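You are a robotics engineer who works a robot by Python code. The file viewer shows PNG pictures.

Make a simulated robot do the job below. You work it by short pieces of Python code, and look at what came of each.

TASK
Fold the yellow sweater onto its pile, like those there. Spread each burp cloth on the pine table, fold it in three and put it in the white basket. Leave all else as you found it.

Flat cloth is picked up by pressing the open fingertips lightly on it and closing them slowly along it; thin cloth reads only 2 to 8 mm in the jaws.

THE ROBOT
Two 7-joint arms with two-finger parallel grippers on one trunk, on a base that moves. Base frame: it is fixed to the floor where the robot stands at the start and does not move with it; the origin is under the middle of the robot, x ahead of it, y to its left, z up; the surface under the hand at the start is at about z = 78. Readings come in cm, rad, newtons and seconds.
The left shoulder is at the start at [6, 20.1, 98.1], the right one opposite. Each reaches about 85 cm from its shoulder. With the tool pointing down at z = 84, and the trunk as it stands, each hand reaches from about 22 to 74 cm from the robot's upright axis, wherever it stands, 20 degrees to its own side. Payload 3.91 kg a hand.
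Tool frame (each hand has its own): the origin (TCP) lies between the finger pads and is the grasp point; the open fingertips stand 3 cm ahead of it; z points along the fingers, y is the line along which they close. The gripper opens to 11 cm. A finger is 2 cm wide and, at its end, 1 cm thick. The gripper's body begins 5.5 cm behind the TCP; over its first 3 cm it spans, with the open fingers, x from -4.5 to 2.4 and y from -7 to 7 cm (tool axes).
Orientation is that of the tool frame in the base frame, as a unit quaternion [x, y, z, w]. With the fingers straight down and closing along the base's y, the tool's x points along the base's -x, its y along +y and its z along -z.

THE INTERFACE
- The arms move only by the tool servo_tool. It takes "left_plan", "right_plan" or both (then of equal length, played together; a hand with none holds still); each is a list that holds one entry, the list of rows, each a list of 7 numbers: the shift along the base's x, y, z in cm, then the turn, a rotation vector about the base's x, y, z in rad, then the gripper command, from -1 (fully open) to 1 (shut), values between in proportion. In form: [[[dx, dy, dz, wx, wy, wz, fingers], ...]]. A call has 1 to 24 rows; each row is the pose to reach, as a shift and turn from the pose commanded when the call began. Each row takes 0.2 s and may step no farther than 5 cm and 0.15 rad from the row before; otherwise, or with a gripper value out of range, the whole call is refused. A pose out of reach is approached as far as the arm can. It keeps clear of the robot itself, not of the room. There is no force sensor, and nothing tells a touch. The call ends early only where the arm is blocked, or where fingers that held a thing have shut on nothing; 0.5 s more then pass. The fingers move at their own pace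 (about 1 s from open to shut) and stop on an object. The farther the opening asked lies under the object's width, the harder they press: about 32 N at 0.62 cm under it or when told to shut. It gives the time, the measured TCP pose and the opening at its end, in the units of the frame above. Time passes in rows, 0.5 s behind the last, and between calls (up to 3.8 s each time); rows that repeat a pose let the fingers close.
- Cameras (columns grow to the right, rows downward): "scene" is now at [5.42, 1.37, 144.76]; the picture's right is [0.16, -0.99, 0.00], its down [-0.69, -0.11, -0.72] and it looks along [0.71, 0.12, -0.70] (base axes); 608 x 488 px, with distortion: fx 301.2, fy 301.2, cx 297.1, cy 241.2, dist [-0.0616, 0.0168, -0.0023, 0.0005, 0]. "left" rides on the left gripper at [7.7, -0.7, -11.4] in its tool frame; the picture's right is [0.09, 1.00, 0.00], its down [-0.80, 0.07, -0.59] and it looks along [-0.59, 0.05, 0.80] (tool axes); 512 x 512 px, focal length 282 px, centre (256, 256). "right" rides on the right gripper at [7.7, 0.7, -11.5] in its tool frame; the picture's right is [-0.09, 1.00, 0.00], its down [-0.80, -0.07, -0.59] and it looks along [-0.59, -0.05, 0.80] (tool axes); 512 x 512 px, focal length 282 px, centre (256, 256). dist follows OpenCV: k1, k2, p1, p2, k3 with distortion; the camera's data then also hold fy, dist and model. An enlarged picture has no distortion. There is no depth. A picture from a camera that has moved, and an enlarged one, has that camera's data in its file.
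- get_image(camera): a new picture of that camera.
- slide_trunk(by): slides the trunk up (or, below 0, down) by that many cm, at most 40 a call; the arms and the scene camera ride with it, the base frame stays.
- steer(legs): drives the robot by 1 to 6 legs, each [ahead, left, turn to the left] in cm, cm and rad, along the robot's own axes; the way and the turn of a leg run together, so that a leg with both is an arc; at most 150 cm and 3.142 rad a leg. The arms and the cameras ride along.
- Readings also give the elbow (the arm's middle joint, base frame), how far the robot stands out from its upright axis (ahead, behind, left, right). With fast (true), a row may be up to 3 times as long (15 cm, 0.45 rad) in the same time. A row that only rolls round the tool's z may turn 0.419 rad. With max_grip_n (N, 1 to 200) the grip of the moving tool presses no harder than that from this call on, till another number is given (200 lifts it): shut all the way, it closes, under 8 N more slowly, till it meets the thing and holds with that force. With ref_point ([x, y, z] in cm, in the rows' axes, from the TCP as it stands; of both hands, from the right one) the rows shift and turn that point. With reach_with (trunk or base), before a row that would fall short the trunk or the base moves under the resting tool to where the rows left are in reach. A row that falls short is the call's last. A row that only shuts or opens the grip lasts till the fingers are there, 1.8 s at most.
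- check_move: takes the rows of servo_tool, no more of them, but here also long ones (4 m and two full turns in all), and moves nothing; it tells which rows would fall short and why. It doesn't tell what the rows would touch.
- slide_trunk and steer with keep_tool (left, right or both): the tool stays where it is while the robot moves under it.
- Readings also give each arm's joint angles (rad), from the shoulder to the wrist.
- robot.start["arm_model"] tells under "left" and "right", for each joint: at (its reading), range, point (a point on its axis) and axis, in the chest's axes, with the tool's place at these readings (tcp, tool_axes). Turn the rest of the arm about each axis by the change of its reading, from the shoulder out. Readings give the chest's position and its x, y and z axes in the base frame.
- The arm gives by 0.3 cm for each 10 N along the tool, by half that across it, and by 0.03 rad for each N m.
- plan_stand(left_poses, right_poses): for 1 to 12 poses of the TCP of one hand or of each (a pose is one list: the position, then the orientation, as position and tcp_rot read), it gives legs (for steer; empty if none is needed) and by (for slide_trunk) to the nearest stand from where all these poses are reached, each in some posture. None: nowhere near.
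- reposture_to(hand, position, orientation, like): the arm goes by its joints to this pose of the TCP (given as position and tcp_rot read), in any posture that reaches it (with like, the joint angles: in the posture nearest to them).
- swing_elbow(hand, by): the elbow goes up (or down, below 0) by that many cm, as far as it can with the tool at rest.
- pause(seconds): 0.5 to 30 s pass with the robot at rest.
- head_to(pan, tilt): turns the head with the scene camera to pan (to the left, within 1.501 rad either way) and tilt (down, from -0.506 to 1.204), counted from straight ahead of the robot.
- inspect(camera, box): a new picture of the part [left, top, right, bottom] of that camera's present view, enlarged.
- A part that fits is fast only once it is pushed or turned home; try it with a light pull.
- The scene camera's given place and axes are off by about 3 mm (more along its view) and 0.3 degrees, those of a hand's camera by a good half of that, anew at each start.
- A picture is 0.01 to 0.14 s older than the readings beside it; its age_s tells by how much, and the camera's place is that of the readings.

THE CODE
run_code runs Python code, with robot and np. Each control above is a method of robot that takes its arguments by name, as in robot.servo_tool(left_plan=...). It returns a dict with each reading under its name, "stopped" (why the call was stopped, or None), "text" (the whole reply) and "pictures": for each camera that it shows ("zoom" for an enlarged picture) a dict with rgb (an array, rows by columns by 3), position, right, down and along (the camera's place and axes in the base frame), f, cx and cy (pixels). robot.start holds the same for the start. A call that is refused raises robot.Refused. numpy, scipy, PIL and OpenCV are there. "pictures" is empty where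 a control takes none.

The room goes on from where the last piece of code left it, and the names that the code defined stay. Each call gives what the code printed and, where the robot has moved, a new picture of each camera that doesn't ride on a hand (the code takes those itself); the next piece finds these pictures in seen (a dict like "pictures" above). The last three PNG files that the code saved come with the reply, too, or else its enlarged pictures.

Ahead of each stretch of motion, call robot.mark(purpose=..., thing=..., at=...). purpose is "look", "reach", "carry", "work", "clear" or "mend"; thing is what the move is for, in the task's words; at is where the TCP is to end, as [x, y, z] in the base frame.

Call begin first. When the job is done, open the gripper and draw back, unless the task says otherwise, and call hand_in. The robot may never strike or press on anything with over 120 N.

Request:
begin()

```text
The code runs in /workdir/runs/start0.
clock: 0.0
left_position: [48.89, 25.63, 95.88]
left_tcp_rot: [0.0, 1.0, 0.0, 0.0]
left_gripper_width: 10.99
left_joint angles: [-0.098, 0.421, -0.094, 1.536, -0.333, 1.208, 0.133]
left_elbow: [19.7, 29.5, 127.5]
right_position: [53.4, -14.35, 101.77]
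right_tcp_rot: [-0.001, 1.0, -0.001, -0.001]
right_gripper_width: 10.99
right_joint angles: [-0.379, 0.593, -0.161, 1.215, -0.253, 1.429, 0.286]
right_elbow: [23.6, -23.2, 126.8]
trunk travel left (down, up): [-42.5, 16.5]
robot x, y, heading: [0.07, 0.28, 0.0]
stands out: [58.0, 29.0, 36.0, 30.0]
chest position: [0.21, 0.03, 98.07]
chest axes: [[1.0, 0.0, -0.0021], [0.0, 1.0, -0.0003], [0.0021, 0.0003, 1.0]]
head pan, tilt: [0.162, 0.768]
at 0 s; pictures: scene
```

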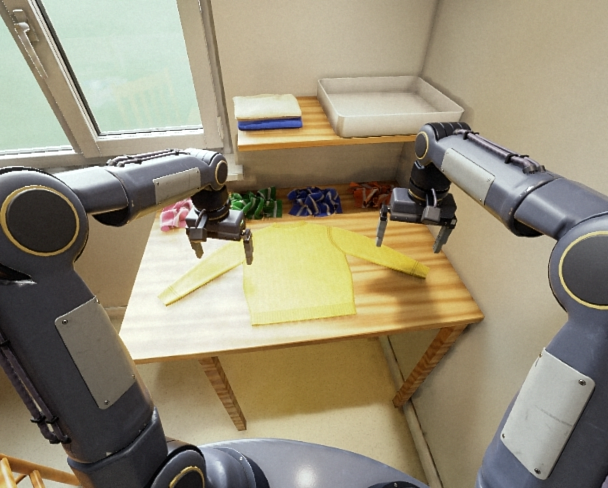

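```python
import numpy as np, cv2, os
from PIL import Image
print(robot.start.keys())
print(robot.start['arm_model'])
p=robot.start['pictures']['scene']
print({k:v for k,v in p.items() if k!='rgb'})
r=robot.inspect(camera='scene',box=[220,60,480,170]); Image.fromarray(r['pictures']['zoom']['rgb']).save('a.png'); print(r['text'])
r=robot.inspect(camera='scene',box=[140,160,420,260]); Image.fromarray(r['pictures']['zoom']['rgb']).save('b.png')
r=robot.inspect(camera='scene',box=[110,160,500,380]); Image.fromarray(r['pictures']['zoom']['rgb']).save('c.png')
print({k:v for k,v in r['pictures']['zoom'].items() if k!='rgb'}, r['pictures']['zoom']['rgb'].shape)
```

```text
dict_keys(['stopped', 'text', 'clock', 'left_position', 'left_tcp_rot', 'left_gripper_width', 'left_joint angles', 'left_elbow', 'right_position', 'right_tcp_rot', 'right_gripper_width', 'right_joint angles', 'right_elbow', 'trunk travel left (down, up)', 'robot x, y, heading', 'stands out', 'chest position', 'chest axes', 'head pan, tilt', 'pictures', 'arm_model'])
{'left': {'at': [-0.09704, 0.4201, -0.0946, 1.53641, -0.33423, 1.20794, 0.13282], 'range': [[-2.25147, 2.25147], [-1.46608, 2.05949], [-2.56563, 2.56563], [0.03491, 2.6529], [-2.86234, 2.86234], [-2.00713, 2.00713], [-3.00197, 3.00197]], 'point': [[5.82, 14.6, -15.08], [5.79, 20.11, 0.04], [9.89, 22.91, 8.89], [19.45, 29.43, 29.52], [28.71, 28.19, 26.01], [48.4, 25.56, 18.56], [48.43, 25.56, 11.56]], 'axis': [[-0.002, 0.3426, 0.9395], [0.0976, 0.9351, -0.3408], [-0.4041, -0.2757, -0.8722], [0.0113, 0.9519, -0.3062], [-0.928, 0.124, 0.3513], [0.1329, 0.9911, 0.001], [-0.004, -0.0005, 1.0]], 'slides': [False, False, False, False, False, False, False], 'tcp': [48.48, 25.57, -1.94], 'tool_axes': [[-1.0, 0.0005, -0.004], [0.0005, 1.0, 0.0005], [0.004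, 0.0005, -1.0]]}, 'right': {'at': [-0.37943, 0.59428, -0.16127, 1.21475, -0.2529, 1.42995, 0.28641], 'range': [[-2.25147, 2.25147], [-1.46608, 2.05949], [-2.56563, 2.56563], [0.03491, 2.6529], [-2.86234, 2.86234], [-2.00713, 2.00713], [-3.00197, 3.00197]], 'point': [[5.82, -14.65, -15.09], [5.79, -20.17, 0.03], [11.05, -21.08, 8.65], [23.31, -23.2, 28.78], [32.79, -20.38, 27.39], [52.93, -14.4, 24.44], [52.94, -14.4, 17.44]], 'axis': [[0.002, 0.3432, -0.9393], [-0.3711, 0.8724, 0.318], [0.5183, -0.0895, 0.8505], [-0.2426, 0.9383, 0.2466], [0.9493, 0.282, -0.1389], [-0.2849, 0.9586, -0.0012], [0.0018, -0.0007, -1.0]], 'slides': [False, False, False, False, False, False, False], 'tcp': [52.96, -14.41, 3.94], 'tool_axes': [[-1.0, -0.0025, -0.0018], [-0.0025, 1.0, -0.0007], [0.0018, -0.0007, -1.0]]}}
{'position': array([  5.42,   1.37, 144.76]), 'right': array([ 0.161, -0.987,  0.   ]), 'down': array([-0.6873, -0.1121, -0.7177]), 'along': array([ 0.7083,  0.1156, -0.6964]), 'f': 301.2, 'cx': 297.1, 'cy': 241.2, 'fy': 301.2, 'dist': array([-0.0616,  0.0168, -0.0023,  0.0005,  0.    ]), 'model': 'radial', 'age_s': 0.032}
2.27 times; it has an f, cx and cy of its own
{'position': array([  5.42,   1.37, 144.76]), 'right': array([ 0.161, -0.987,  0.   ]), 'down': array([-0.6873, -0.1121, -0.7177]), 'along': array([ 0.7083,  0.1156, -0.6964]), 'f': 452.6, 'cx': 291.5, 'cy': 196.9, 'age_s': 0.032} (486, 608, 3)
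at 0 s; pictures: a.png, b.png, c.png
```

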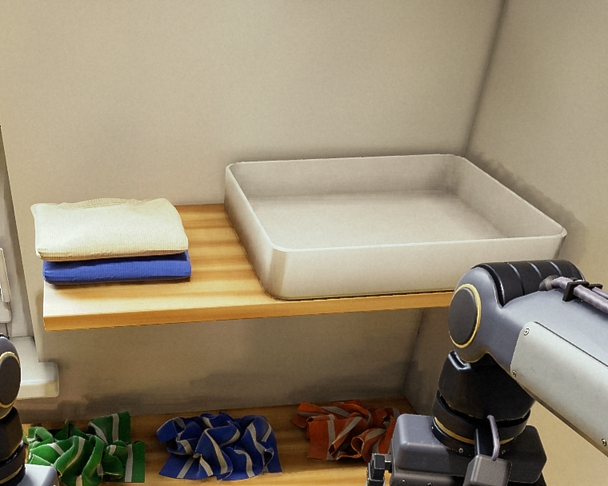

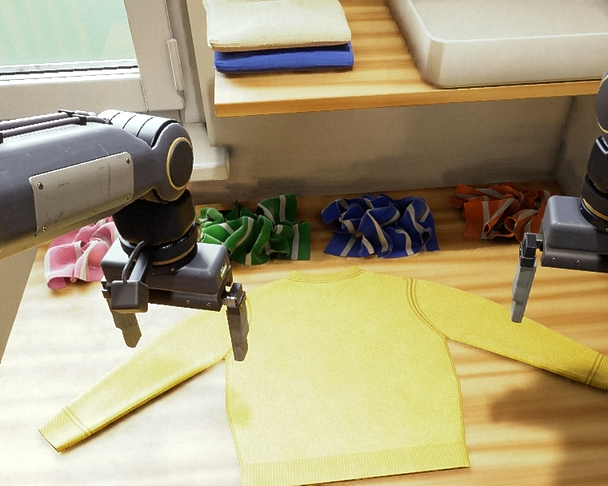

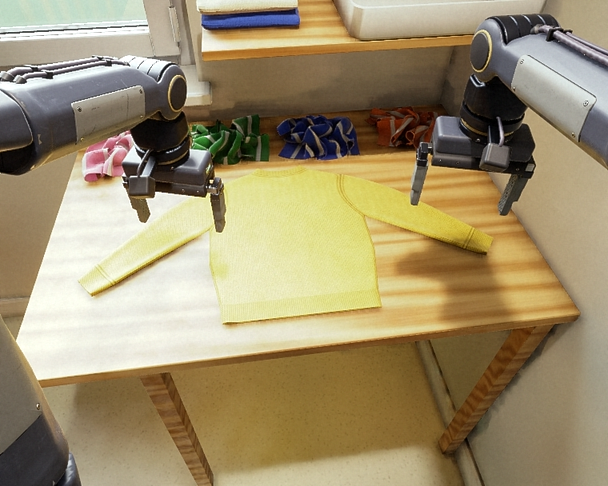

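```python
r=robot.inspect(camera='scene',box=[222,80,322,160]); Image.fromarray(r['pictures']['zoom']['rgb']).save('a.png'); zp=r['pictures']['zoom']
rl=robot.get_image(camera='left'); rr=robot.get_image(camera='right')
L0=rl['pictures']['left'];R0=rr['pictures']['right']
Image.fromarray(L0['rgb']).resize((1024,1024),Image.LANCZOS).save('b.png');Image.fromarray(R0['rgb']).resize((1024,1024),Image.LANCZOS).save('c.png')
for p in (L0,R0,zp): print({k:v for k,v in p.items() if k!='rgb'})
S0=robot.start['pictures']['scene']
```

```text
{'position': array([ 41.34,  25.04, 107.34]), 'right': array([-8.870e-02,  9.961e-01, -7.000e-04]), 'down': array([0.801 , 0.0718, 0.5944]), 'along': array([ 0.5921,  0.0521, -0.8042]), 'f': 282.5, 'cx': 256.0, 'cy': 256.0, 'age_s': 0.045}
{'position': array([ 45.7 , -13.63, 113.22]), 'right': array([ 0.0843,  0.9964, -0.002 ]), 'down': array([ 0.8026, -0.0667,  0.5928]), 'along': array([ 0.5905, -0.0516, -0.8053]), 'f': 282.5, 'cx': 256.0, 'cy': 256.0, 'age_s': 0.023}
{'position': array([  5.42,   1.37, 144.76]), 'right': array([ 0.161, -0.987,  0.   ]), 'down': array([-0.6873, -0.1121, -0.7177]), 'along': array([ 0.7083,  0.1156, -0.6964]), 'f': 1776.7, 'cx': 455.1, 'cy': 966.5, 'age_s': 0.032}
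at 0 s; pictures: a.png, b.png, c.png
```

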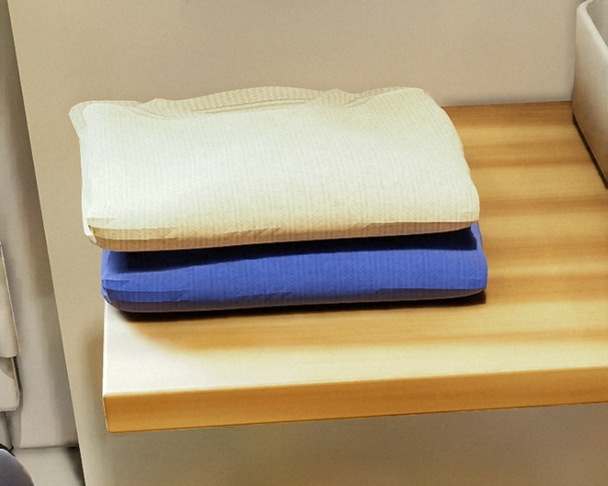

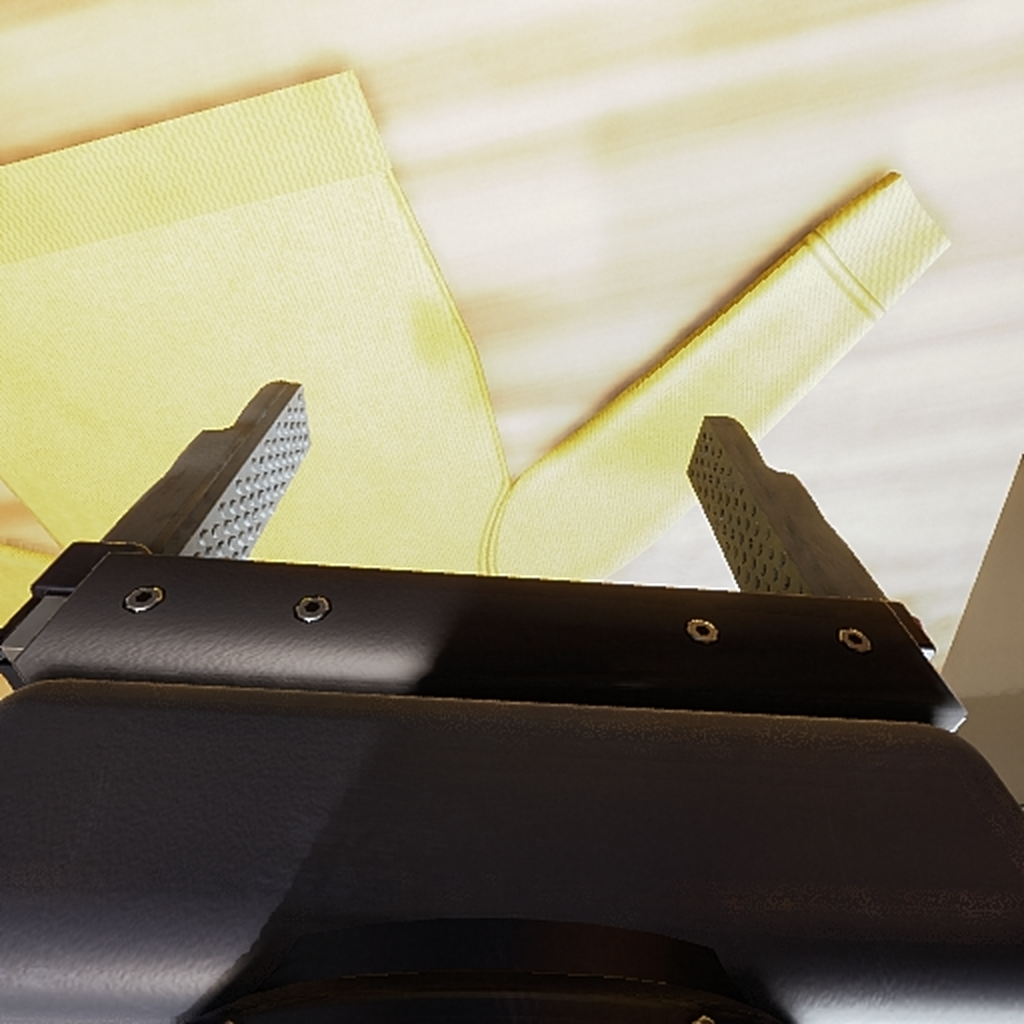

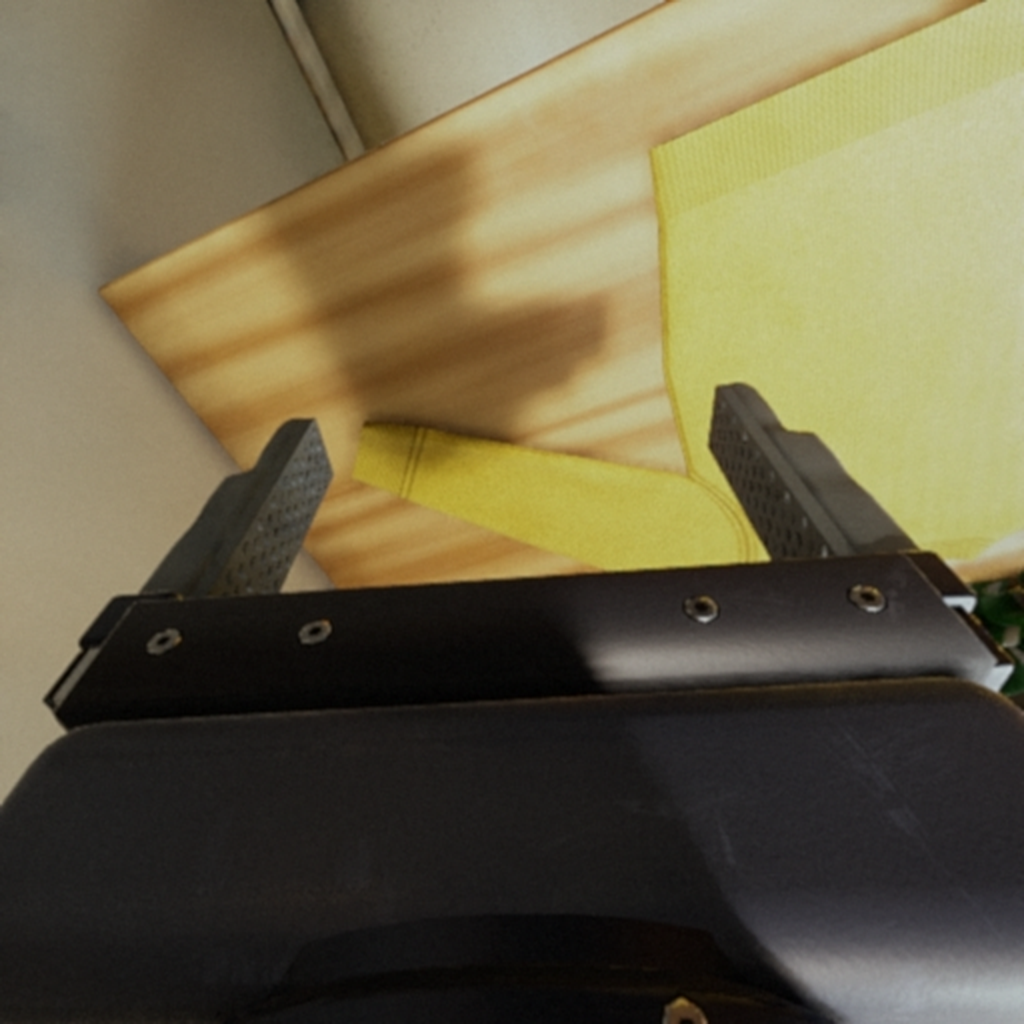

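```python
def ray(p,u,v):
    x=(u-p['cx'])/p['f']; y=(v-p['cy'])/p.get('fy',p['f'])
    if 'dist' in p and p['dist'] is not None:
        K=np.array([[p['f'],0,p['cx']],[0,p.get('fy',p['f']),p['cy']],[0,0,1.]])
        x,y=cv2.undistortPoints(np.array([[[u,v]]],float),K,np.array(p['dist'],float))[0,0]
    d=np.array(p['along'])+x*np.array(p['right'])+y*np.array(p['down'])
    return np.array(p['position'],float),d/np.linalg.norm(d)
def onz(p,u,v,z):
    o,d=ray(p,u,v); return o+d*(z-o[2])/d[2]
def proj(p,X):
    X=np.asarray(X,float); d=X-np.array(p['position'])
    z=d@np.array(p['along']); x=d@np.array(p['right'])/z; y=d@np.array(p['down'])/z
    if 'dist' in p and p['dist'] is not None:
        k1,k2,p1,p2,k3=p['dist']; r2=x*x+y*y; s=1+k1*r2+k2*r2*r2+k3*r2**3
        x,y=x*s+2*p1*x*y+p2*(r2+2*x*x), y*s+p1*(r2+2*y*y)+2*p2*x*y
    u=p['cx']+p['f']*x; v=p['cy']+p.get('fy',p['f'])*y
    u=np.where(z>0,u,-1e4)
    return np.stack([u,v],-1)
def tri(*obs):
    A=np.zeros((3,3));b=np.zeros(3);rs=[]
    for p,u,v in obs:
        o,d=ray(p,u,v);M=np.eye(3)-np.outer(d,d);A+=M;b+=M@o;rs.append((o,M))
    X=np.linalg.solve(A,b)
    return X.round(2),[round(float(np.linalg.norm(M@(X-o))),2) for o,M in rs]
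Sz=robot.inspect(camera='scene',box=[110,160,500,380])['pictures']['zoom']
print('hemL',tri((Sz,222.5,323.5),(L0,353/2,70/2)))
print('hemR',tri((Sz,381,306),(R0,651/2,149/2)))
print('cuffL',tri((Sz,92,296),(L0,896/2,171/2)),tri((Sz,79,281),(L0,951/2,243/2)))
print('cuffR',tri((Sz,486,253),(R0,364/2,423/2)),tri((Sz,494,238),(R0,353/2,477/2)))
print('table corner',tri((Sz,579,314),(R0,100/2,290/2)))
for u,v in [(579,314),(120,375),(25,388),(400,337)]: print(onz(Sz,u,v,78))
for u,v in [(483,317),(133,359),(157,207)]: print(onz(S0,u,v,78))
```

```text
hemL (array([41.22, 18.62, 79.21]), [0.15, 0.15])
hemR (array([48.5 , -6.76, 79.43]), [0.15, 0.15])
cuffL (array([42.49, 41.37, 79.75]), [0.06, 0.06]) (array([44.92, 45.04, 79.86]), [0.01, 0.01])
cuffR (array([ 61.45, -24.56,  81.2 ]), [0.16, 0.16]) (array([ 65.52, -26.49,  80.97]), [0.28, 0.28])
table corner (array([ 52.93, -39.1 ,  78.39]), [0.17, 0.17])
[ 53.30882032 -39.52692923  78.        ]
[31.12213905 31.7541079  78.        ]
[27.01598243 44.75082468 78.        ]
[44.24114901 -9.94680765 78.        ]
[ 53.22281057 -39.36325423  78.        ]
[28.488223   43.60897255 78.        ]
[82.71423503 65.92998949 78.        ]
at 0 s; pictures: 008_zoom.png
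```

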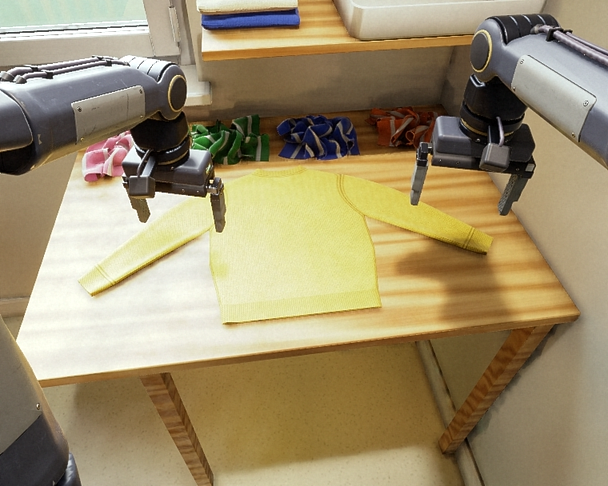

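```python
TH=np.radians(16.6)
EA=np.array([np.cos(TH),np.sin(TH),0]); EB=np.array([-np.sin(TH),np.cos(TH),0]); EZ=np.array([0,0,1.])
def W(a,b,z): return a*EA+b*EB+z*EZ
def T(X): X=np.asarray(X,float); return np.array([X@EA,X@EB,X[2]]).round(2)
def top(p,z=78.5,a=(30,110),b=(-60,50),s=9,name=None,grid=True):
    aa=a[1]-np.arange(int((a[1]-a[0])*s))/s; bb=b[1]-np.arange(int((b[1]-b[0])*s))/s
    A,B=np.meshgrid(aa,bb,indexing='ij')
    X=A[...,None]*EA+B[...,None]*EB+z*EZ
    uv=proj(p,X).astype(np.float32)
    im=cv2.remap(p['rgb'],uv[...,0],uv[...,1],cv2.INTER_CUBIC)
    if grid:
        ov=im.copy()
        for x in range(int(np.ceil(a[0]/5))*5,int(a[1])+1,5):
            y=int((a[1]-x)*s); cv2.line(ov,(0,y),(im.shape[1],y),(0,0,0),1)
        for x in range(int(np.ceil(b[0]/5))*5,int(b[1])+1,5):
            y=int((b[1]-x)*s); cv2.line(ov,(y,0),(y,im.shape[0]),(0,0,0),1)
        im=cv2.addWeighted(ov,0.25,im,0.75,0)
        for x in range(int(np.ceil(a[0]/5))*5,int(a[1])+1,5):
            cv2.putText(im,str(x),(2,int((a[1]-x)*s)+4),0,0.45,(255,0,0),1,cv2.LINE_AA)
        for x in range(int(np.ceil(b[0]/5))*5,int(b[1])+1,5):
            cv2.putText(im,str(x),(int((b[1]-x)*s)-10,12),0,0.45,(255,0,0),1,cv2.LINE_AA)
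    if name: Image.fromarray(im).save(name)
    return im
top(Sz,78.8,name='a.png')
r=robot.inspect(camera='scene',box=[220,60,480,170]); Sh=r['pictures']['zoom']
for z in (100,105,110,115):
    print(z,[T(onz(Sh,u,v,z)) for u,v in [(44,316),(440,295),(215,205),(280,298)]])
top(Sh,108,a=(50,110),b=(-60,20),name='b.png')
```

```text
100 [array([ 97.93,   7.02, 100.  ]), array([ 97.19, -50.99, 100.  ]), array([139.15, -24.31, 100.  ]), array([ 99.24, -27.29, 100.  ])]
105 [array([ 87.61,   6.21, 105.  ]), array([ 86.96, -45.32, 105.  ]), array([124.23, -21.62, 105.  ]), array([ 88.78, -24.27, 105.  ])]
110 [array([ 77.3,   5.4, 110. ]), array([ 76.73, -39.65, 110.  ]), array([109.31, -18.93, 110.  ]), array([ 78.32, -21.24, 110.  ])]
115 [array([ 66.98,   4.59, 115.  ]), array([ 66.49, -33.98, 115.  ]), array([ 94.39, -16.24, 115.  ]), array([ 67.86, -18.22, 115.  ])]
at 0 s; pictures: a.png, b.png
```

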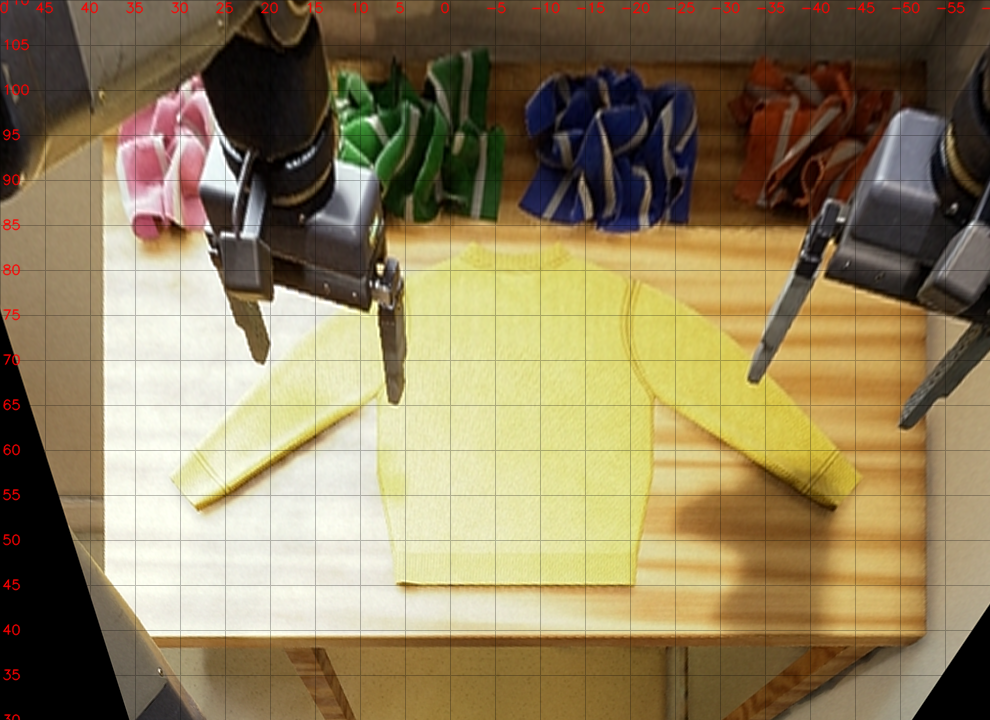

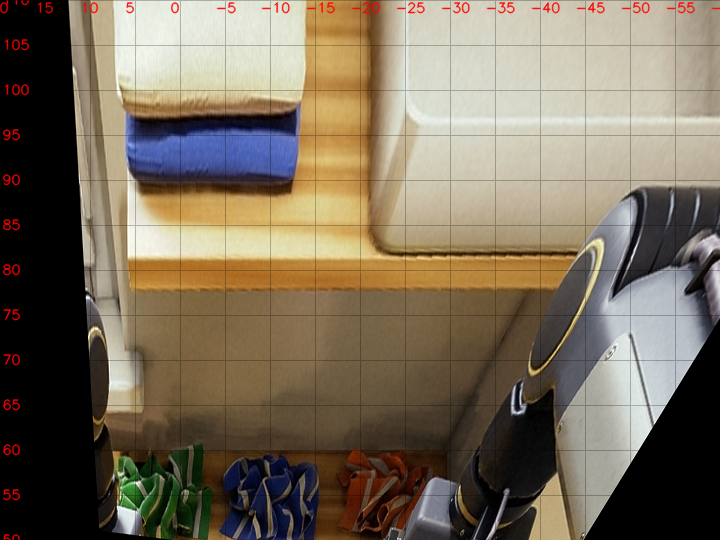

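```python
def zoom(box,name=None,cam='scene',up=1.6):
    p=robot.inspect(camera=cam,box=[int(round(x)) for x in box])['pictures']['zoom']
    if name:
        im=Image.fromarray(p['rgb']); im.resize((int(im.width*up),int(im.height*up)),Image.LANCZOS).save(name)
    return p
z1=zoom([228,86,308,136],'a.png')
z2=zoom([250,205,340,265],'b.png')
z3=zoom([225,175,405,225],'c.png')
```

```text
at 0 s; pictures: a.png, b.png, c.png
```

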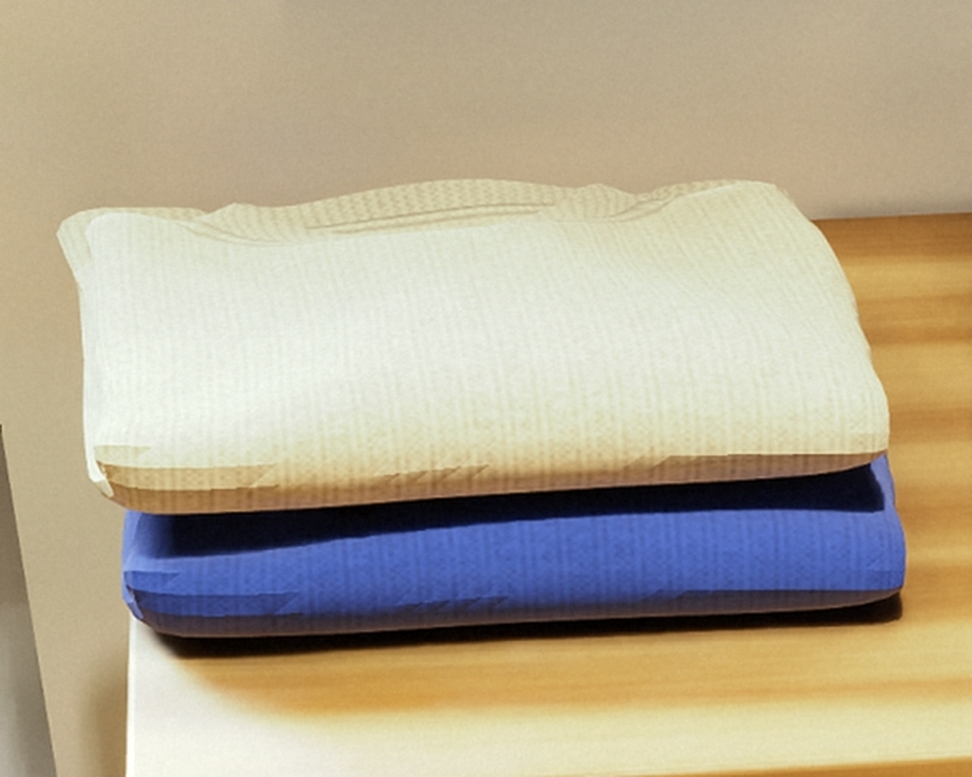

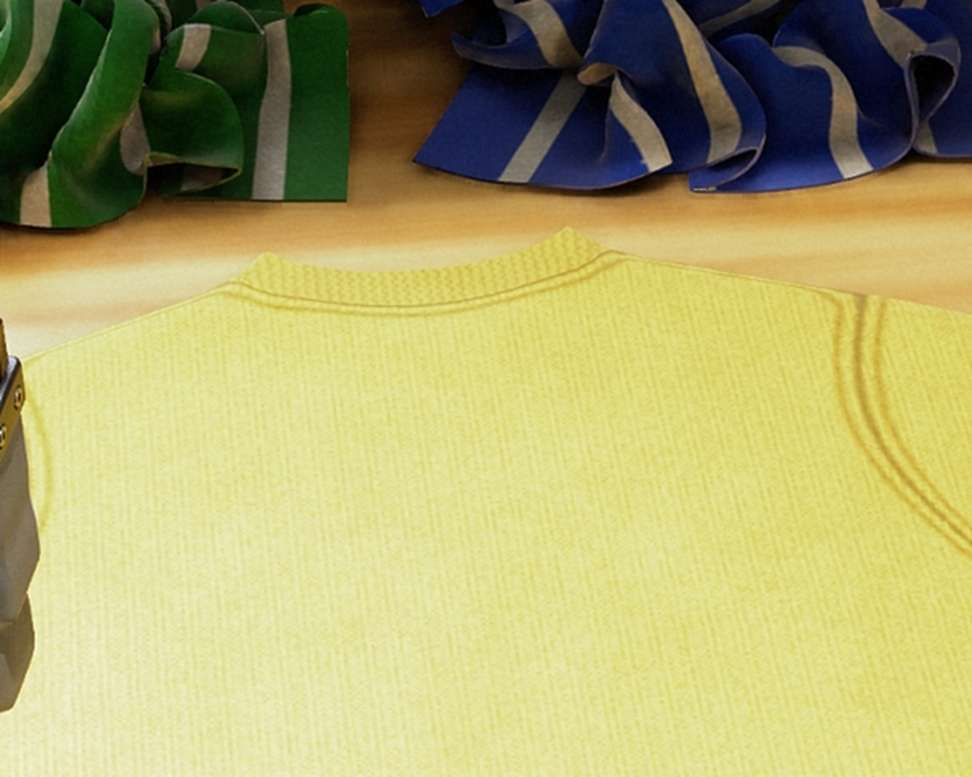

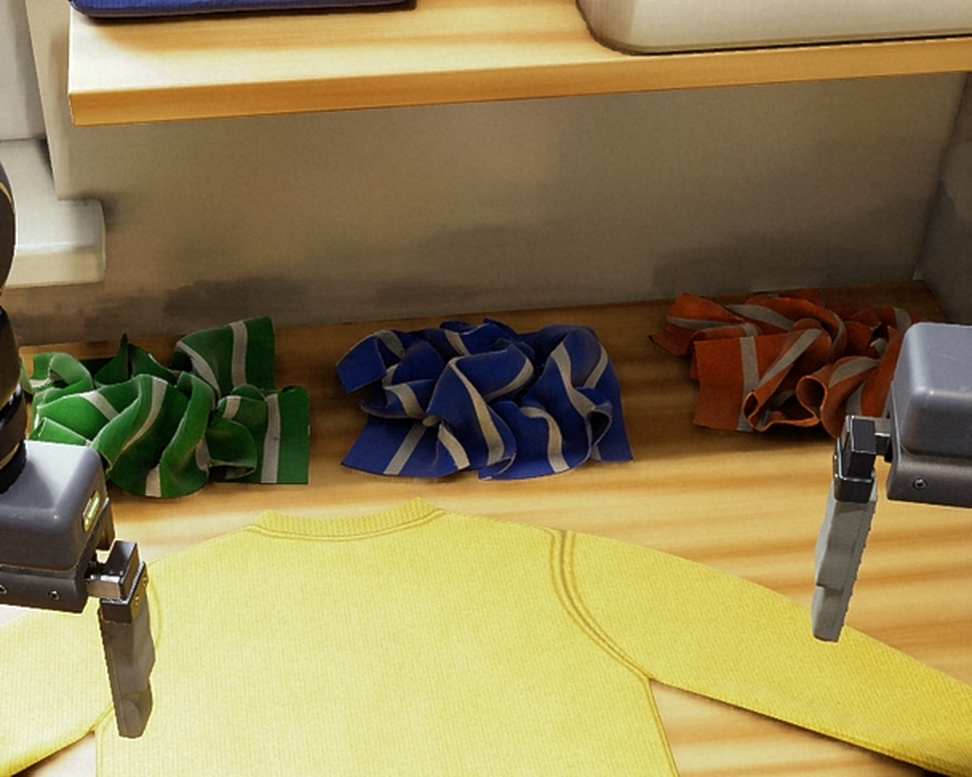

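```python
from scipy.spatial.transform import Rotation as Rot, Slerp
ST=dict(robot.start)
def upd(r):
    for k,v in r.items():
        if k not in('pictures','text'): ST[k]=v
    return r
def show():
    for h in('left','right'):
        print(h,'T',T(ST[h+'_position']),'w',ST[h+'_gripper_width'],'elbow',T(ST[h+'_elbow']),'q',ST[h+'_joint angles'])
    x,y,hd=ST['robot x, y, heading']; print('robot',T([x,y,0])[:2],round(hd-TH,3),'out',ST['stands out'],'trunk',ST['trunk travel left (down, up)'],'stopped',ST['stopped'],'t',ST['clock'])
def leg_to(a,b,hd=0):
    x,y,h=ST['robot x, y, heading']; d=(W(a,b,0)[:2]-np.array([x,y])); th=TH+hd-h
    c,s=np.cos(h+th/2),np.sin(h+th/2); k=np.sinc(th/2/np.pi)
    return [float((c*d[0]+s*d[1])/k),float((-s*d[0]+c*d[1])/k),float(th)]
robot.mark(purpose='reach',thing='yellow sweater',at=W(59,20.6,96).tolist())
r=upd(robot.steer(legs=[leg_to(10,-5)])); print(r['text']); 
S1=robot.get_image(camera='scene')['pictures']['scene']; Z1=zoom([250,60,520,200])
r=upd(robot.slide_trunk(by=14,keep_tool='both')); show()
S2=robot.get_image(camera='scene')['pictures']['scene']
Image.fromarray(S1['rgb']).save('a.png')
```

```text
clock: 1.4
left_position: [49.74, 36.45, 96.01]
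left_tcp_rot: [-0.146, 0.989, -0.001, 0.001]
left_gripper_width: 10.99
left_joint angles: [-0.098, 0.415, -0.094, 1.539, -0.333, 1.21, 0.133]
left_elbow: [20.7, 31.7, 127.6]
right_position: [65.63, -0.48, 101.94]
right_tcp_rot: [-0.148, 0.989, -0.001, -0.001]
right_gripper_width: 10.99
right_joint angles: [-0.382, 0.592, -0.161, 1.216, -0.253, 1.433, 0.288]
right_elbow: [39.7, -17.6, 126.9]
trunk travel left (down, up): [-42.5, 16.5]
robot x, y, heading: [10.21, -1.88, 0.296]
stands out: [58.0, 29.0, 36.0, 30.0]
chest position: [10.66, -2.15, 98.07]
chest axes: [[0.957, 0.29, -0.0014], [-0.29, 0.957, -0.0005], [0.0012, 0.0009, 1.0]]
head pan, tilt: [0.162, 0.768]
left T [58.26 20.67 95.88] w 10.99 elbow [ 35.39  24.2  137.7 ] q [-0.01, 0.634, -0.131, 1.688, -0.372, 0.826, 0.159]
right T [ 62.89 -19.3  101.79] w 10.99 elbow [ 36.98 -27.51 138.  ] q [-0.305, 0.726, -0.18, 1.45, -0.262, 1.049, 0.304]
robot [ 9.25 -4.72] 0.004 out [58.0, 29.0, 36.0, 29.0] trunk [-56.5, 2.5] stopped None t 3.9
at 4 s; pictures: scene, a.png
```

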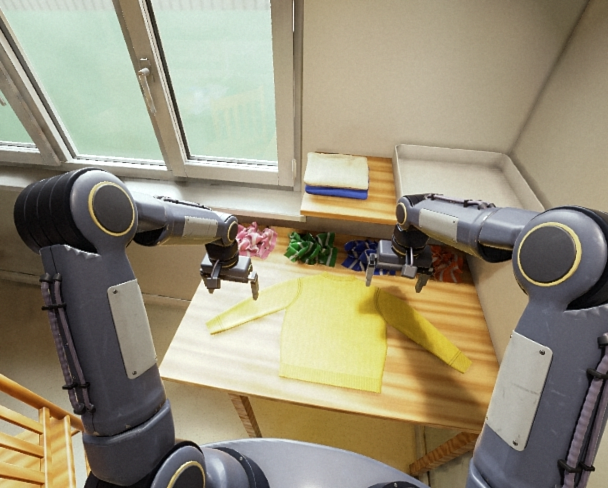

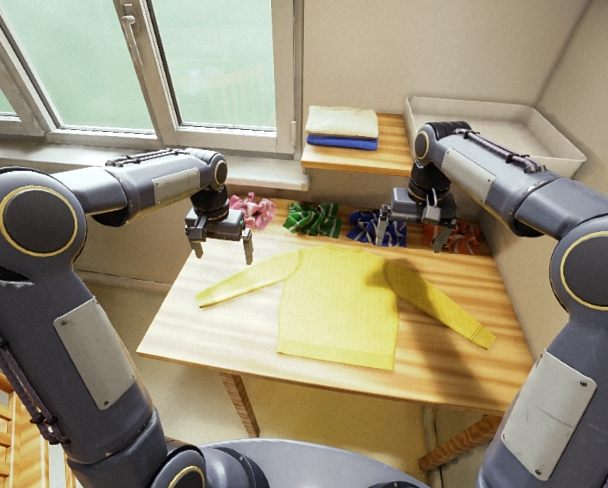

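```python
Z2=zoom([290,135,400,225],'a.png',up=1.6)
Z3=zoom([380,130,560,260],'b.png',up=1.6)
Image.fromarray(Z1['rgb']).resize((972,777),Image.LANCZOS).save('c.png')
print(Z1['rgb'].shape,Z2['rgb'].shape,Z3['rgb'].shape)
```

```text
(486, 608, 3) (486, 608, 3) (486, 608, 3)
at 4 s; pictures: a.png, b.png, c.png
```

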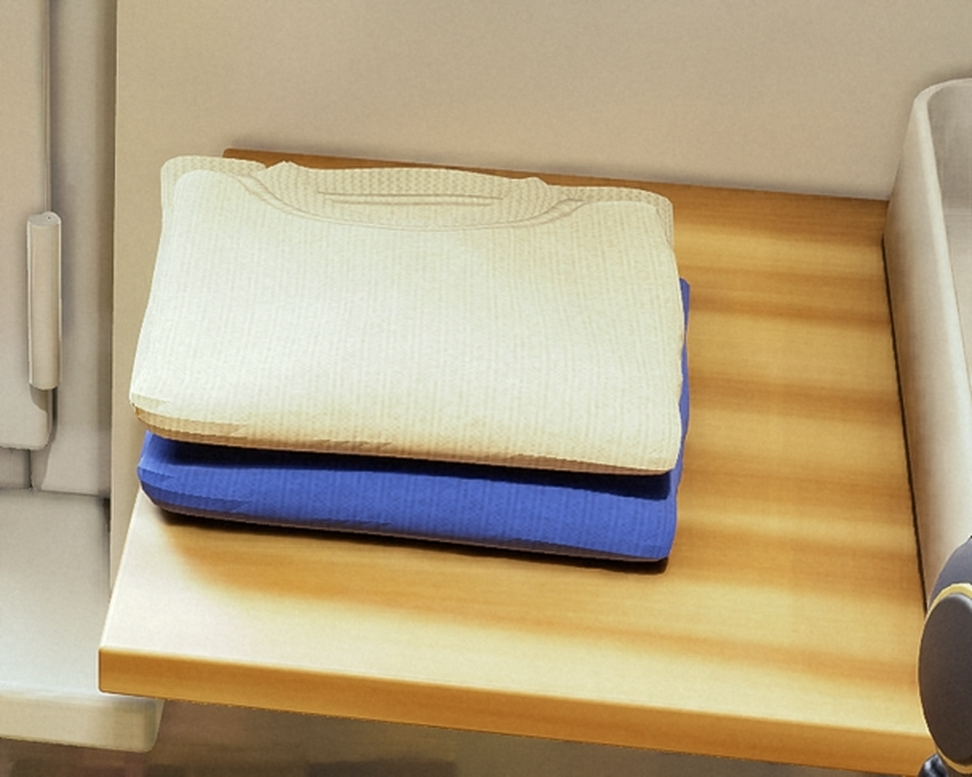

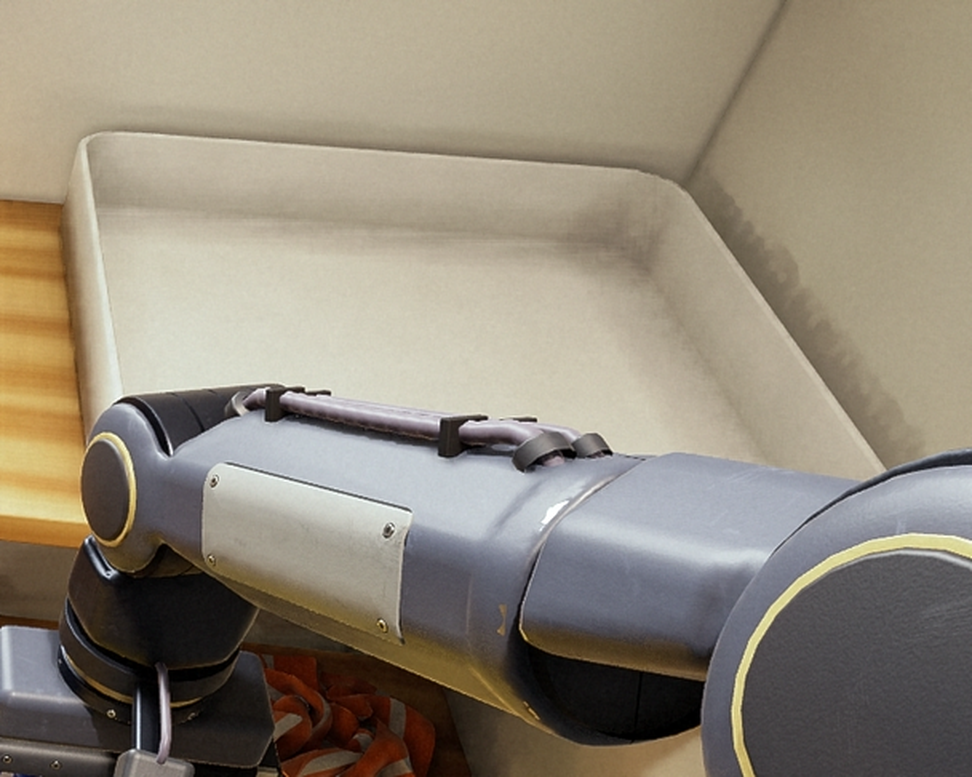

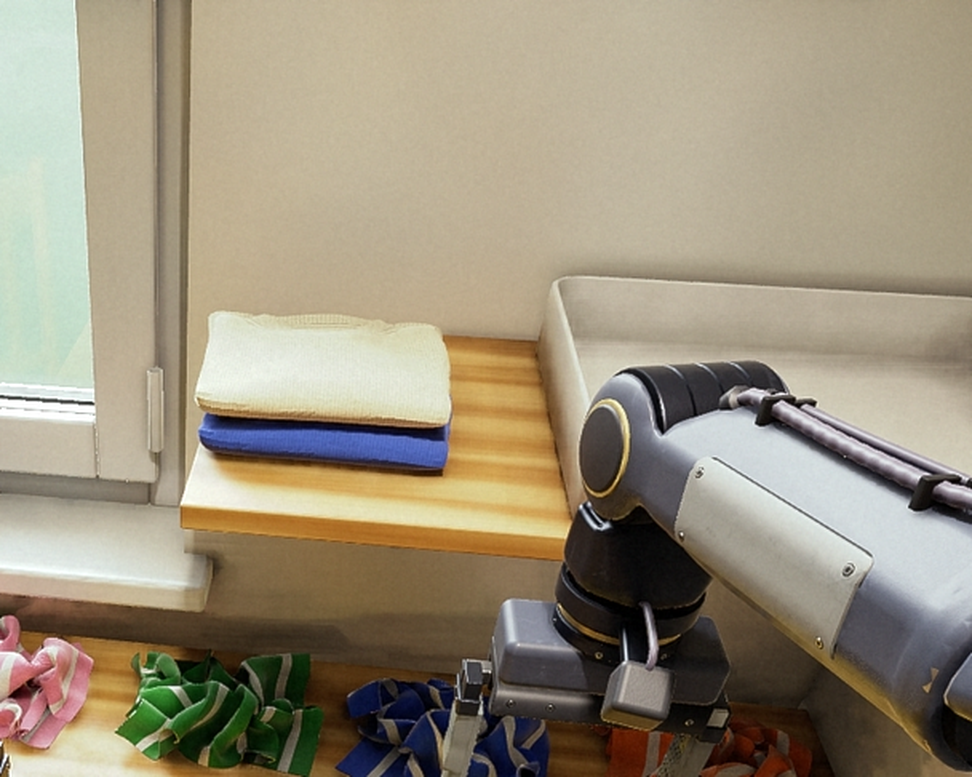

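```python
k=1.6
def t(name,*o):
    X,e=tri(*o); print(name,T(X),e); return X
t('shelf FL top',(Z2,99/k,649/k),(Z1,181/k,507/k),(zp,103,395))
t('shelf FL bot',(Z2,101/k,691/k),(Z1,183/k,528/k),(zp,108,432))
t('cream FL',(Z2,132/k,403/k),(Z1,196/k,397/k),(z1,97/k,460/k))
t('cream FR',(Z2,676/k,465/k),(Z1,449/k,421/k),(z1,888/k,445/k))
t('cream BL',(Z2,164/k,162/k),(Z1,210/k,314/k),(z1,62/k,222/k))
t('cream BR',(Z2,668/k,200/k),(Z1,440/k,328/k),(z1,775/k,186/k))
t('collar L',(Z2,287/k,161/k),(z1,235/k,203/k))
t('collar R',(Z2,537/k,177/k),(z1,597/k,184/k))
t('blue FR',(Z2,672/k,550/k),(Z1,446/k,463/k),(z1,904/k,580/k))
t('basket BL',(Z3,92/k,137/k),(Z1,560/k,279/k),(Sh,230,165))
t('basket BR',(Z3,672/k,182/k),(Sh,459,156))
for u,v in [(225,149),(888,201),(99,649),(915,720)]: print(T(onz(Z2,u/k,v/k,112)))
for u,v in [(226,168),(240,162),(450,154),(466,160),(566,231),(555,237),(290,250),(272,244)]: print('rim',T(onz(Sh,u,v,119)))
top(robot.inspect(camera='scene',box=[150,215,510,410])['pictures']['zoom'],79,name='a.png')
top(Z2,117.5,a=(70,105),b=(-20,15),s=20,name='b.png')
L1=robot.get_image(camera='left')['pictures']['left']
top(L1,79,a=(40,80),b=(-10,40),s=18,name='c.png')
```

```text
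shelf FL top [ 74.25   5.3  111.38] [0.07, 0.09, 0.08]
shelf FL bot [ 74.38   5.25 109.74] [0.05, 0.06, 0.02]
cream FL [ 81.     5.41 115.57] [0.05, 0.05, 0.07]
cream FR [ 81.28 -10.93 115.  ] [0.05, 0.02, 0.06]
cream BL [ 97.17   6.68 114.97] [0.07, 0.04, 0.11]
cream BR [ 97.74 -10.62 114.81] [0.04, 0.09, 0.13]
collar L [ 98.21   2.52 114.85] [0.01, 0.01]
collar R [ 98.56  -6.2  114.82] [0.04, 0.04]
blue FR [ 80.63 -11.2  112.42] [0.03, 0.06, 0.08]
basket BL [102.79 -19.49 117.13] [0.03, 0.11, 0.08]
basket BR [102.3  -50.91 117.25] [0.11, 0.11]
[104.19   5.34 112.  ]
[104.26 -19.02 112.  ]
[ 73.54   5.25 112.  ]
[ 74.15 -18.01 112.  ]
rim [ 95.05 -17.56 119.  ]
rim [ 97.2  -19.71 119.  ]
rim [ 97.09 -47.   119.  ]
rim [ 94.4  -47.94 119.  ]
rim [ 70.56 -47.79 119.  ]
rim [ 69.22 -45.87 119.  ]
rim [ 69.39 -19.14 119.  ]
rim [ 71.05 -17.77 119.  ]
at 4 s; pictures: a.png, b.png, c.png
```

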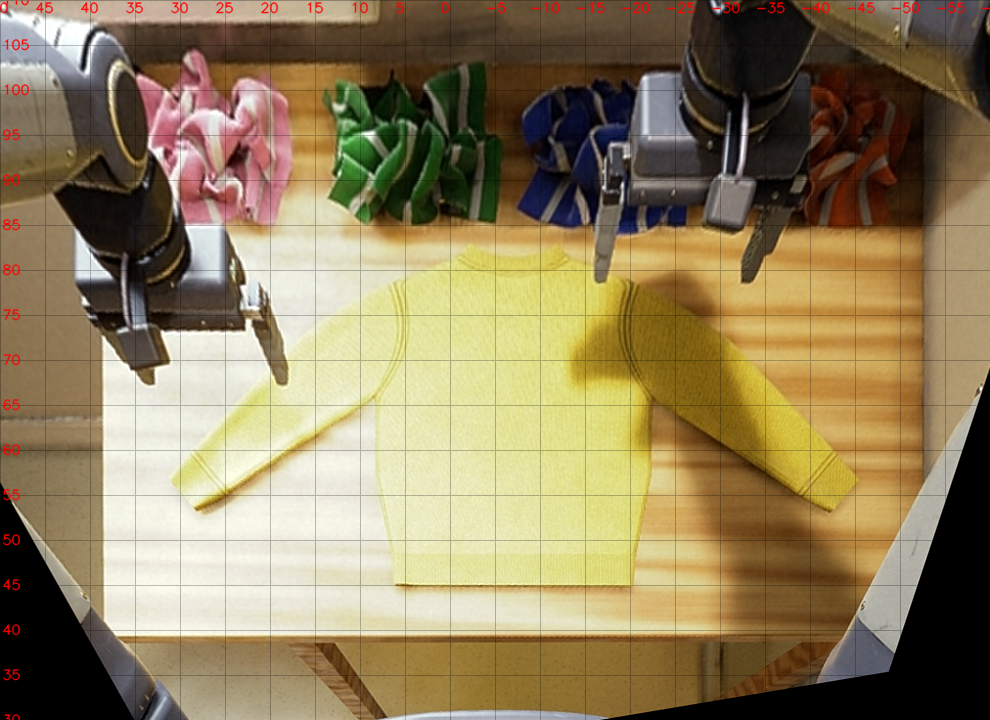

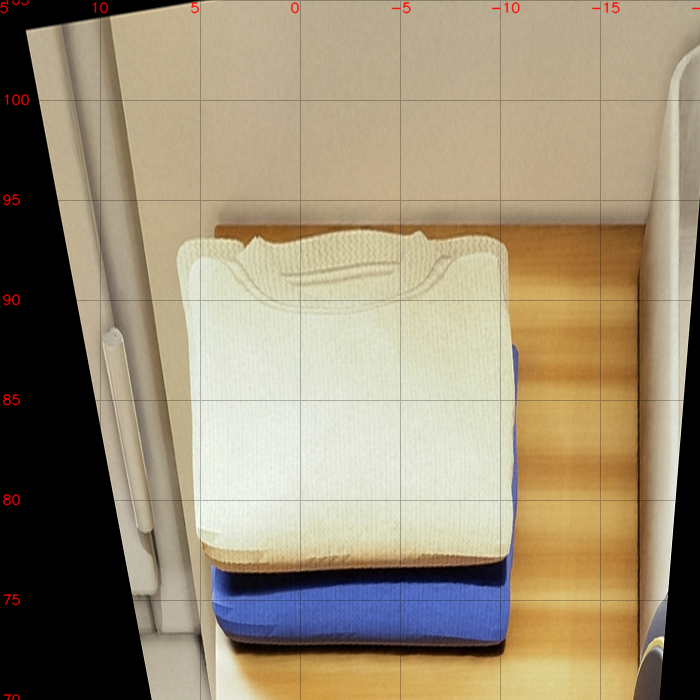

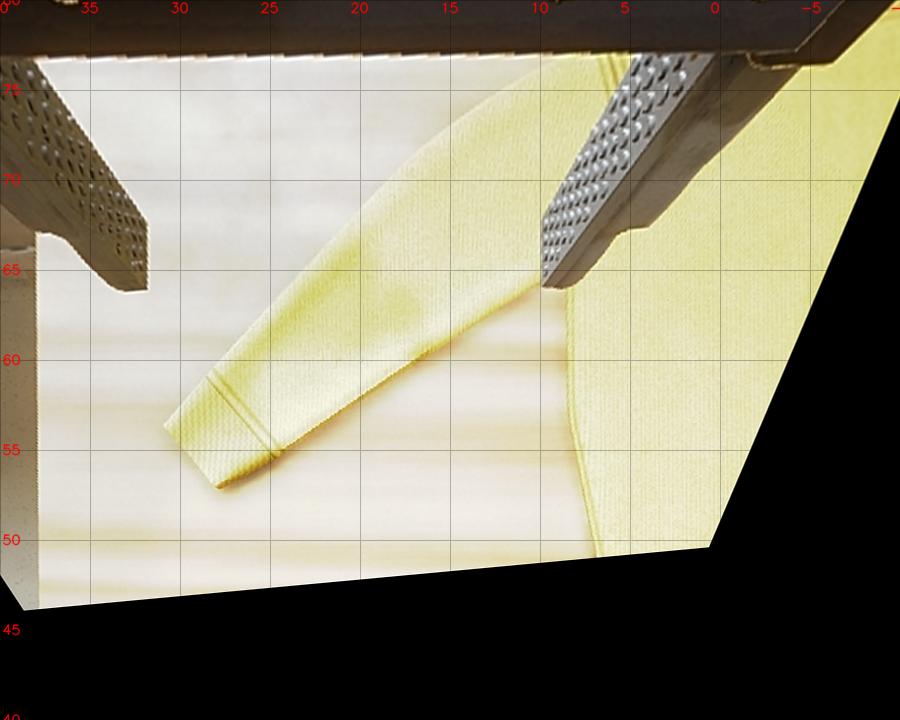

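```python
import time
from scipy.interpolate import PchipInterpolator, CubicHermiteSpline
R00=Rot.from_quat([0,1,0,0]); RT=Rot.from_rotvec([0,0,TH])
ZT=78.3
# pose vector: fingertip a,b,z ; yaw deg ; lean of fingers toward +a, +b (deg) ; opening cm
def rotT(p): return Rot.from_rotvec(np.radians([p[5],-p[4],0]))*Rot.from_rotvec([0,0,np.radians(p[3])])*R00
def pose(p):
    R=RT*rotT(p); return W(*p[:3])-3*R.apply([0,0,1]),R
def meas(h):
    R=Rot.from_quat(ST[h+'_tcp_rot']); X=np.array(ST[h+'_position'])+3*R.apply([0,0,1]); Rt=RT.inv()*R
    z=Rt.apply([0,0,1]); ang=np.arccos(np.clip(-z[2],-1,1)); n=np.hypot(z[0],z[1])+1e-9
    la,lb=np.degrees(ang)*z[0]/n,np.degrees(ang)*z[1]/n
    yaw=np.degrees((Rot.from_rotvec(np.radians([lb,-la,0])).inv()*Rt*R00.inv()).as_rotvec()[2])
    if h in CUR: yaw+=360*round((CUR[h][3]-yaw)/360)
    return np.array([X@EA,X@EB,X[2],yaw,la,lb,ST[h+'_gripper_width']])
CUR={}
for h in('left','right'): CUR[h]=meas(h); CUR[h][6]=11
def sync(h):
    w=CUR[h][6]; CUR[h]=meas(h); CUR[h][6]=w
def handpts(p):
    w=p[6]/2; P=[]
    for s in(-1,1):
        for x in(-1,1):
            P+= [[x,s*w,3,0],[x,s*(w+1),3,0],[x,s*(w+2),-4,0]]
        for x in(-4.5,2.4):
            for z in(-5.5,-9,-13): P.append([x,s*7,z,0])
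    P+=[[7.7,0,-12,2.8],[0,0,-15,5],[0,0,-20.5,6]]
    P=np.array(P,float); R=rotT(p); return np.array(p[:3])+R.apply(P[:,:3]-[0,0,3]),P[:,3]
BOX={'shelf':([74.2,-54,109.6],[106,5.4,111.5]),'wallR':([-50,-70,0],[110,-53,250]),'wallB':([104.5,-70,0],[130,90,250]),
     'bskF':([74,-52.5,111],[75,-19,117.3]),'bskL':([74,-19.5,111],[104,-18.5,117.3]),'bskR':([74,-52.5,111],[104,-51,117.3]),'sill':([97,5,92],[106,90,99]),'pile':([80.5,-11,111],[98.5,6,115])}
def clear(p):
    X,r=handpts(p); out={}
    for k,(lo,hi) in BOX.items():
        d=np.maximum(np.array(lo)-X,X-np.array(hi)); dd=np.where((d<0).all(1),d.max(1),np.linalg.norm(np.maximum(d,0),axis=1)); out[k]=(dd-r).min()
    out['table']=(X[:,2]-r).min()-ZT
    return out
def sample(h,keys,N):
    ts=[0];ps=[CUR[h].copy()]
    for t,p in keys:
        q=ps[-1].copy()
        for i,v in enumerate(p):
            if v is not None: q[i]=v
        ts.append(t);ps.append(q)
    ts=np.array(ts,float);ps=np.array(ps)
    d=PchipInterpolator(ts,ps).derivative()(ts); sl=np.diff(ps,axis=0)/np.diff(ts)[:,None]
    d[0]=0.6*sl[0]; d[-1]=0.5*sl[-1]; d[0,6]=sl[0,6]; d[-1,6]=sl[-1,6]
    f=CubicHermiteSpline(ts,ps,d)
    return lambda t: f(np.minimum(t,ts[-1]))
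def rows_of(p0,P):
    X0,R0_=pose(p0); out=[]
    for p in P:
        X,R=pose(p); out.append([*(X-X0),*(R*R0_.inv()).as_rotvec(),float(np.clip(1-2*p[6]/11,-1,1))])
    return [[round(float(v),4) for v in r] for r in out]
def plan(L=None,R=None):
    K={h:k for h,k in(('left',L),('right',R)) if k}
    Tn=max(k[-1][0] for k in K.values()); N=int(np.ceil(Tn)); F={h:sample(h,k,N) for h,k in K.items()}
    while True:
        P={h:f(np.arange(1,N+1)*Tn/N) for h,f in F.items()}; ok=True
        for h in P:
            ps=[pose(p) for p in [CUR[h],*P[h]]]
            for (x0,r0),(x1,r1) in zip(ps,ps[1:]):
                if np.linalg.norm(x1-x0)>4.9 or (r1*r0.inv()).magnitude()>0.147: ok=False
        if ok: return P,N
        N+=1
def report(P,N):
    for h in P:
        C=[clear(p) for p in P[h]]; m={k:round(float(min(c[k] for c in C)),1) for k in C[0]}
        print(' ',h,N,'rows; near:',{k:v for k,v in m.items() if v<4})
    A=P.get('left',[CUR['left']]*N);B=P.get('right',[CUR['right']]*N); m=99
    for p,q in zip(A,B):
        X,r=handpts(p);Y,s=handpts(q); m=min(m,(np.linalg.norm(X[:,None]-Y[None],axis=2)-r[:,None]-s[None]).min())
    if m<8: print('  hands apart',round(m,1))
def chk(L=None,R=None):
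    P,N=plan(L,R); report(P,N); idx=np.unique(np.linspace(0,N-1,min(N,24)).round().astype(int))
    r=robot.check_move(**{h+'_plan':[rows_of(CUR[h],P[h][idx])] for h in P}); print(r['text']); return P
def go(L=None,R=None,purpose=None,thing=None,**kw):
    P,N=plan(L,R); report(P,N)
    if purpose:
        h=kw.pop('hand',None) or list(P)[0]; robot.mark(purpose=purpose,thing=thing,at=[round(float(v),1) for v in pose(P[h][-1])[0]])
    nc=int(np.ceil(N/24)); cuts=np.linspace(0,N,nc+1).round().astype(int)
    for i,j in zip(cuts,cuts[1:]):
        r=upd(robot.servo_tool(**{h+'_plan':[rows_of(CUR[h],P[h][i:j])] for h in P},**kw))
        for h in P: CUR[h]=P[h][j-1].copy()
        if r['stopped']:
            print('STOPPED',r['text'])
            for h in P: sync(h)
            return False
    for h in P: print(' ',h,'at',meas(h).round(2),'err',(meas(h)-CUR[h])[:6].round(2),'elb',T(ST[h+'_elbow']).round(0))
    return True
def pic(c): return robot.get_image(camera=c)['pictures'][c]
def save(p,name,s=2): im=Image.fromarray(p['rgb']); im.resize((int(im.width*s),int(im.height*s)),Image.LANCZOS).save(name)
def look(a,b,z=78.8,name='a.png',s=None,raw=None):
    S=pic('scene'); uv=proj(S,np.array([W(x,y,z) for x in a for y in b])); lo=np.maximum(uv.min(0)-3,0); hi=np.minimum(uv.max(0)+3,[607,487])
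    p=zoom([*lo,*hi],raw); top(p,z,a,b,s or min(1000/(b[1]-b[0]),900/(a[1]-a[0])),name); return p
N_=None
print(CUR)
Lk=[(8,[56,27.8,ZT+5,-49,0,0,7.5])]; Rk=[(8,[56,-41.5,ZT+10,49,0,0,7.5])]
chk(Lk,Rk);
```

```text
{'left': array([ 5.82564468e+01,  2.06672939e+01,  9.28800060e+01,  1.95145149e-01,
       -1.13451155e-01,  1.63534676e-02,  1.10000000e+01]), 'right': array([ 6.28743195e+01, -1.93047435e+01,  9.87900300e+01,  4.21868399e-01,
       -2.43023811e-01, -8.12013825e-02,  1.10000000e+01])}
  left 8 rows; near: {}
  right 8 rows; near: {'wallR': 2.9}
every row is in reach
at 4 s; pictures: scene
```

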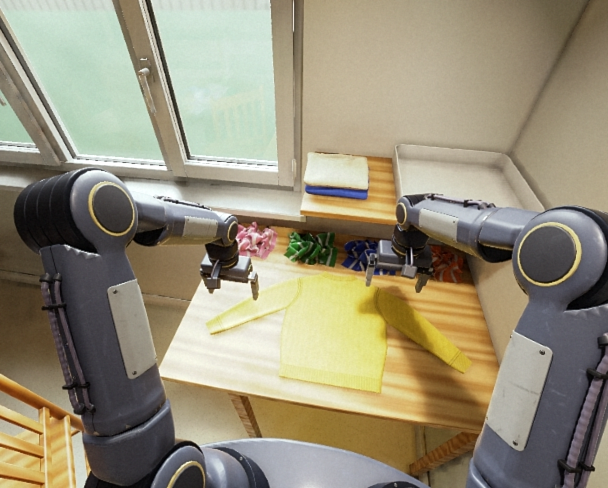

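```python
Rk=[(8,[56,-42,ZT+10,49,-6.6,-7.5,7.5])]
go(Lk,Rk,'reach','yellow sweater')
L2=pic('left');R2=pic('right'); save(L2,'a.png'); save(R2,'b.png'); save(L1,'c.png')
```

```text
left 8 rows; near: {}
  right 8 rows; near: {}
  left at [ 5.580e+01  2.775e+01  8.350e+01 -4.912e+01 -6.000e-02 -1.000e-01
  7.460e+00] err [-0.2  -0.05  0.2  -0.12 -0.06 -0.1 ] elb [ 37.  31. 132.]
  right at [ 55.87 -41.96  88.47  48.64  -6.7   -7.42   7.49] err [-0.13  0.04  0.17 -0.36 -0.1   0.08] elb [ 37. -38. 135.]
at 7 s; pictures: scene, a.png, b.png, c.png
```

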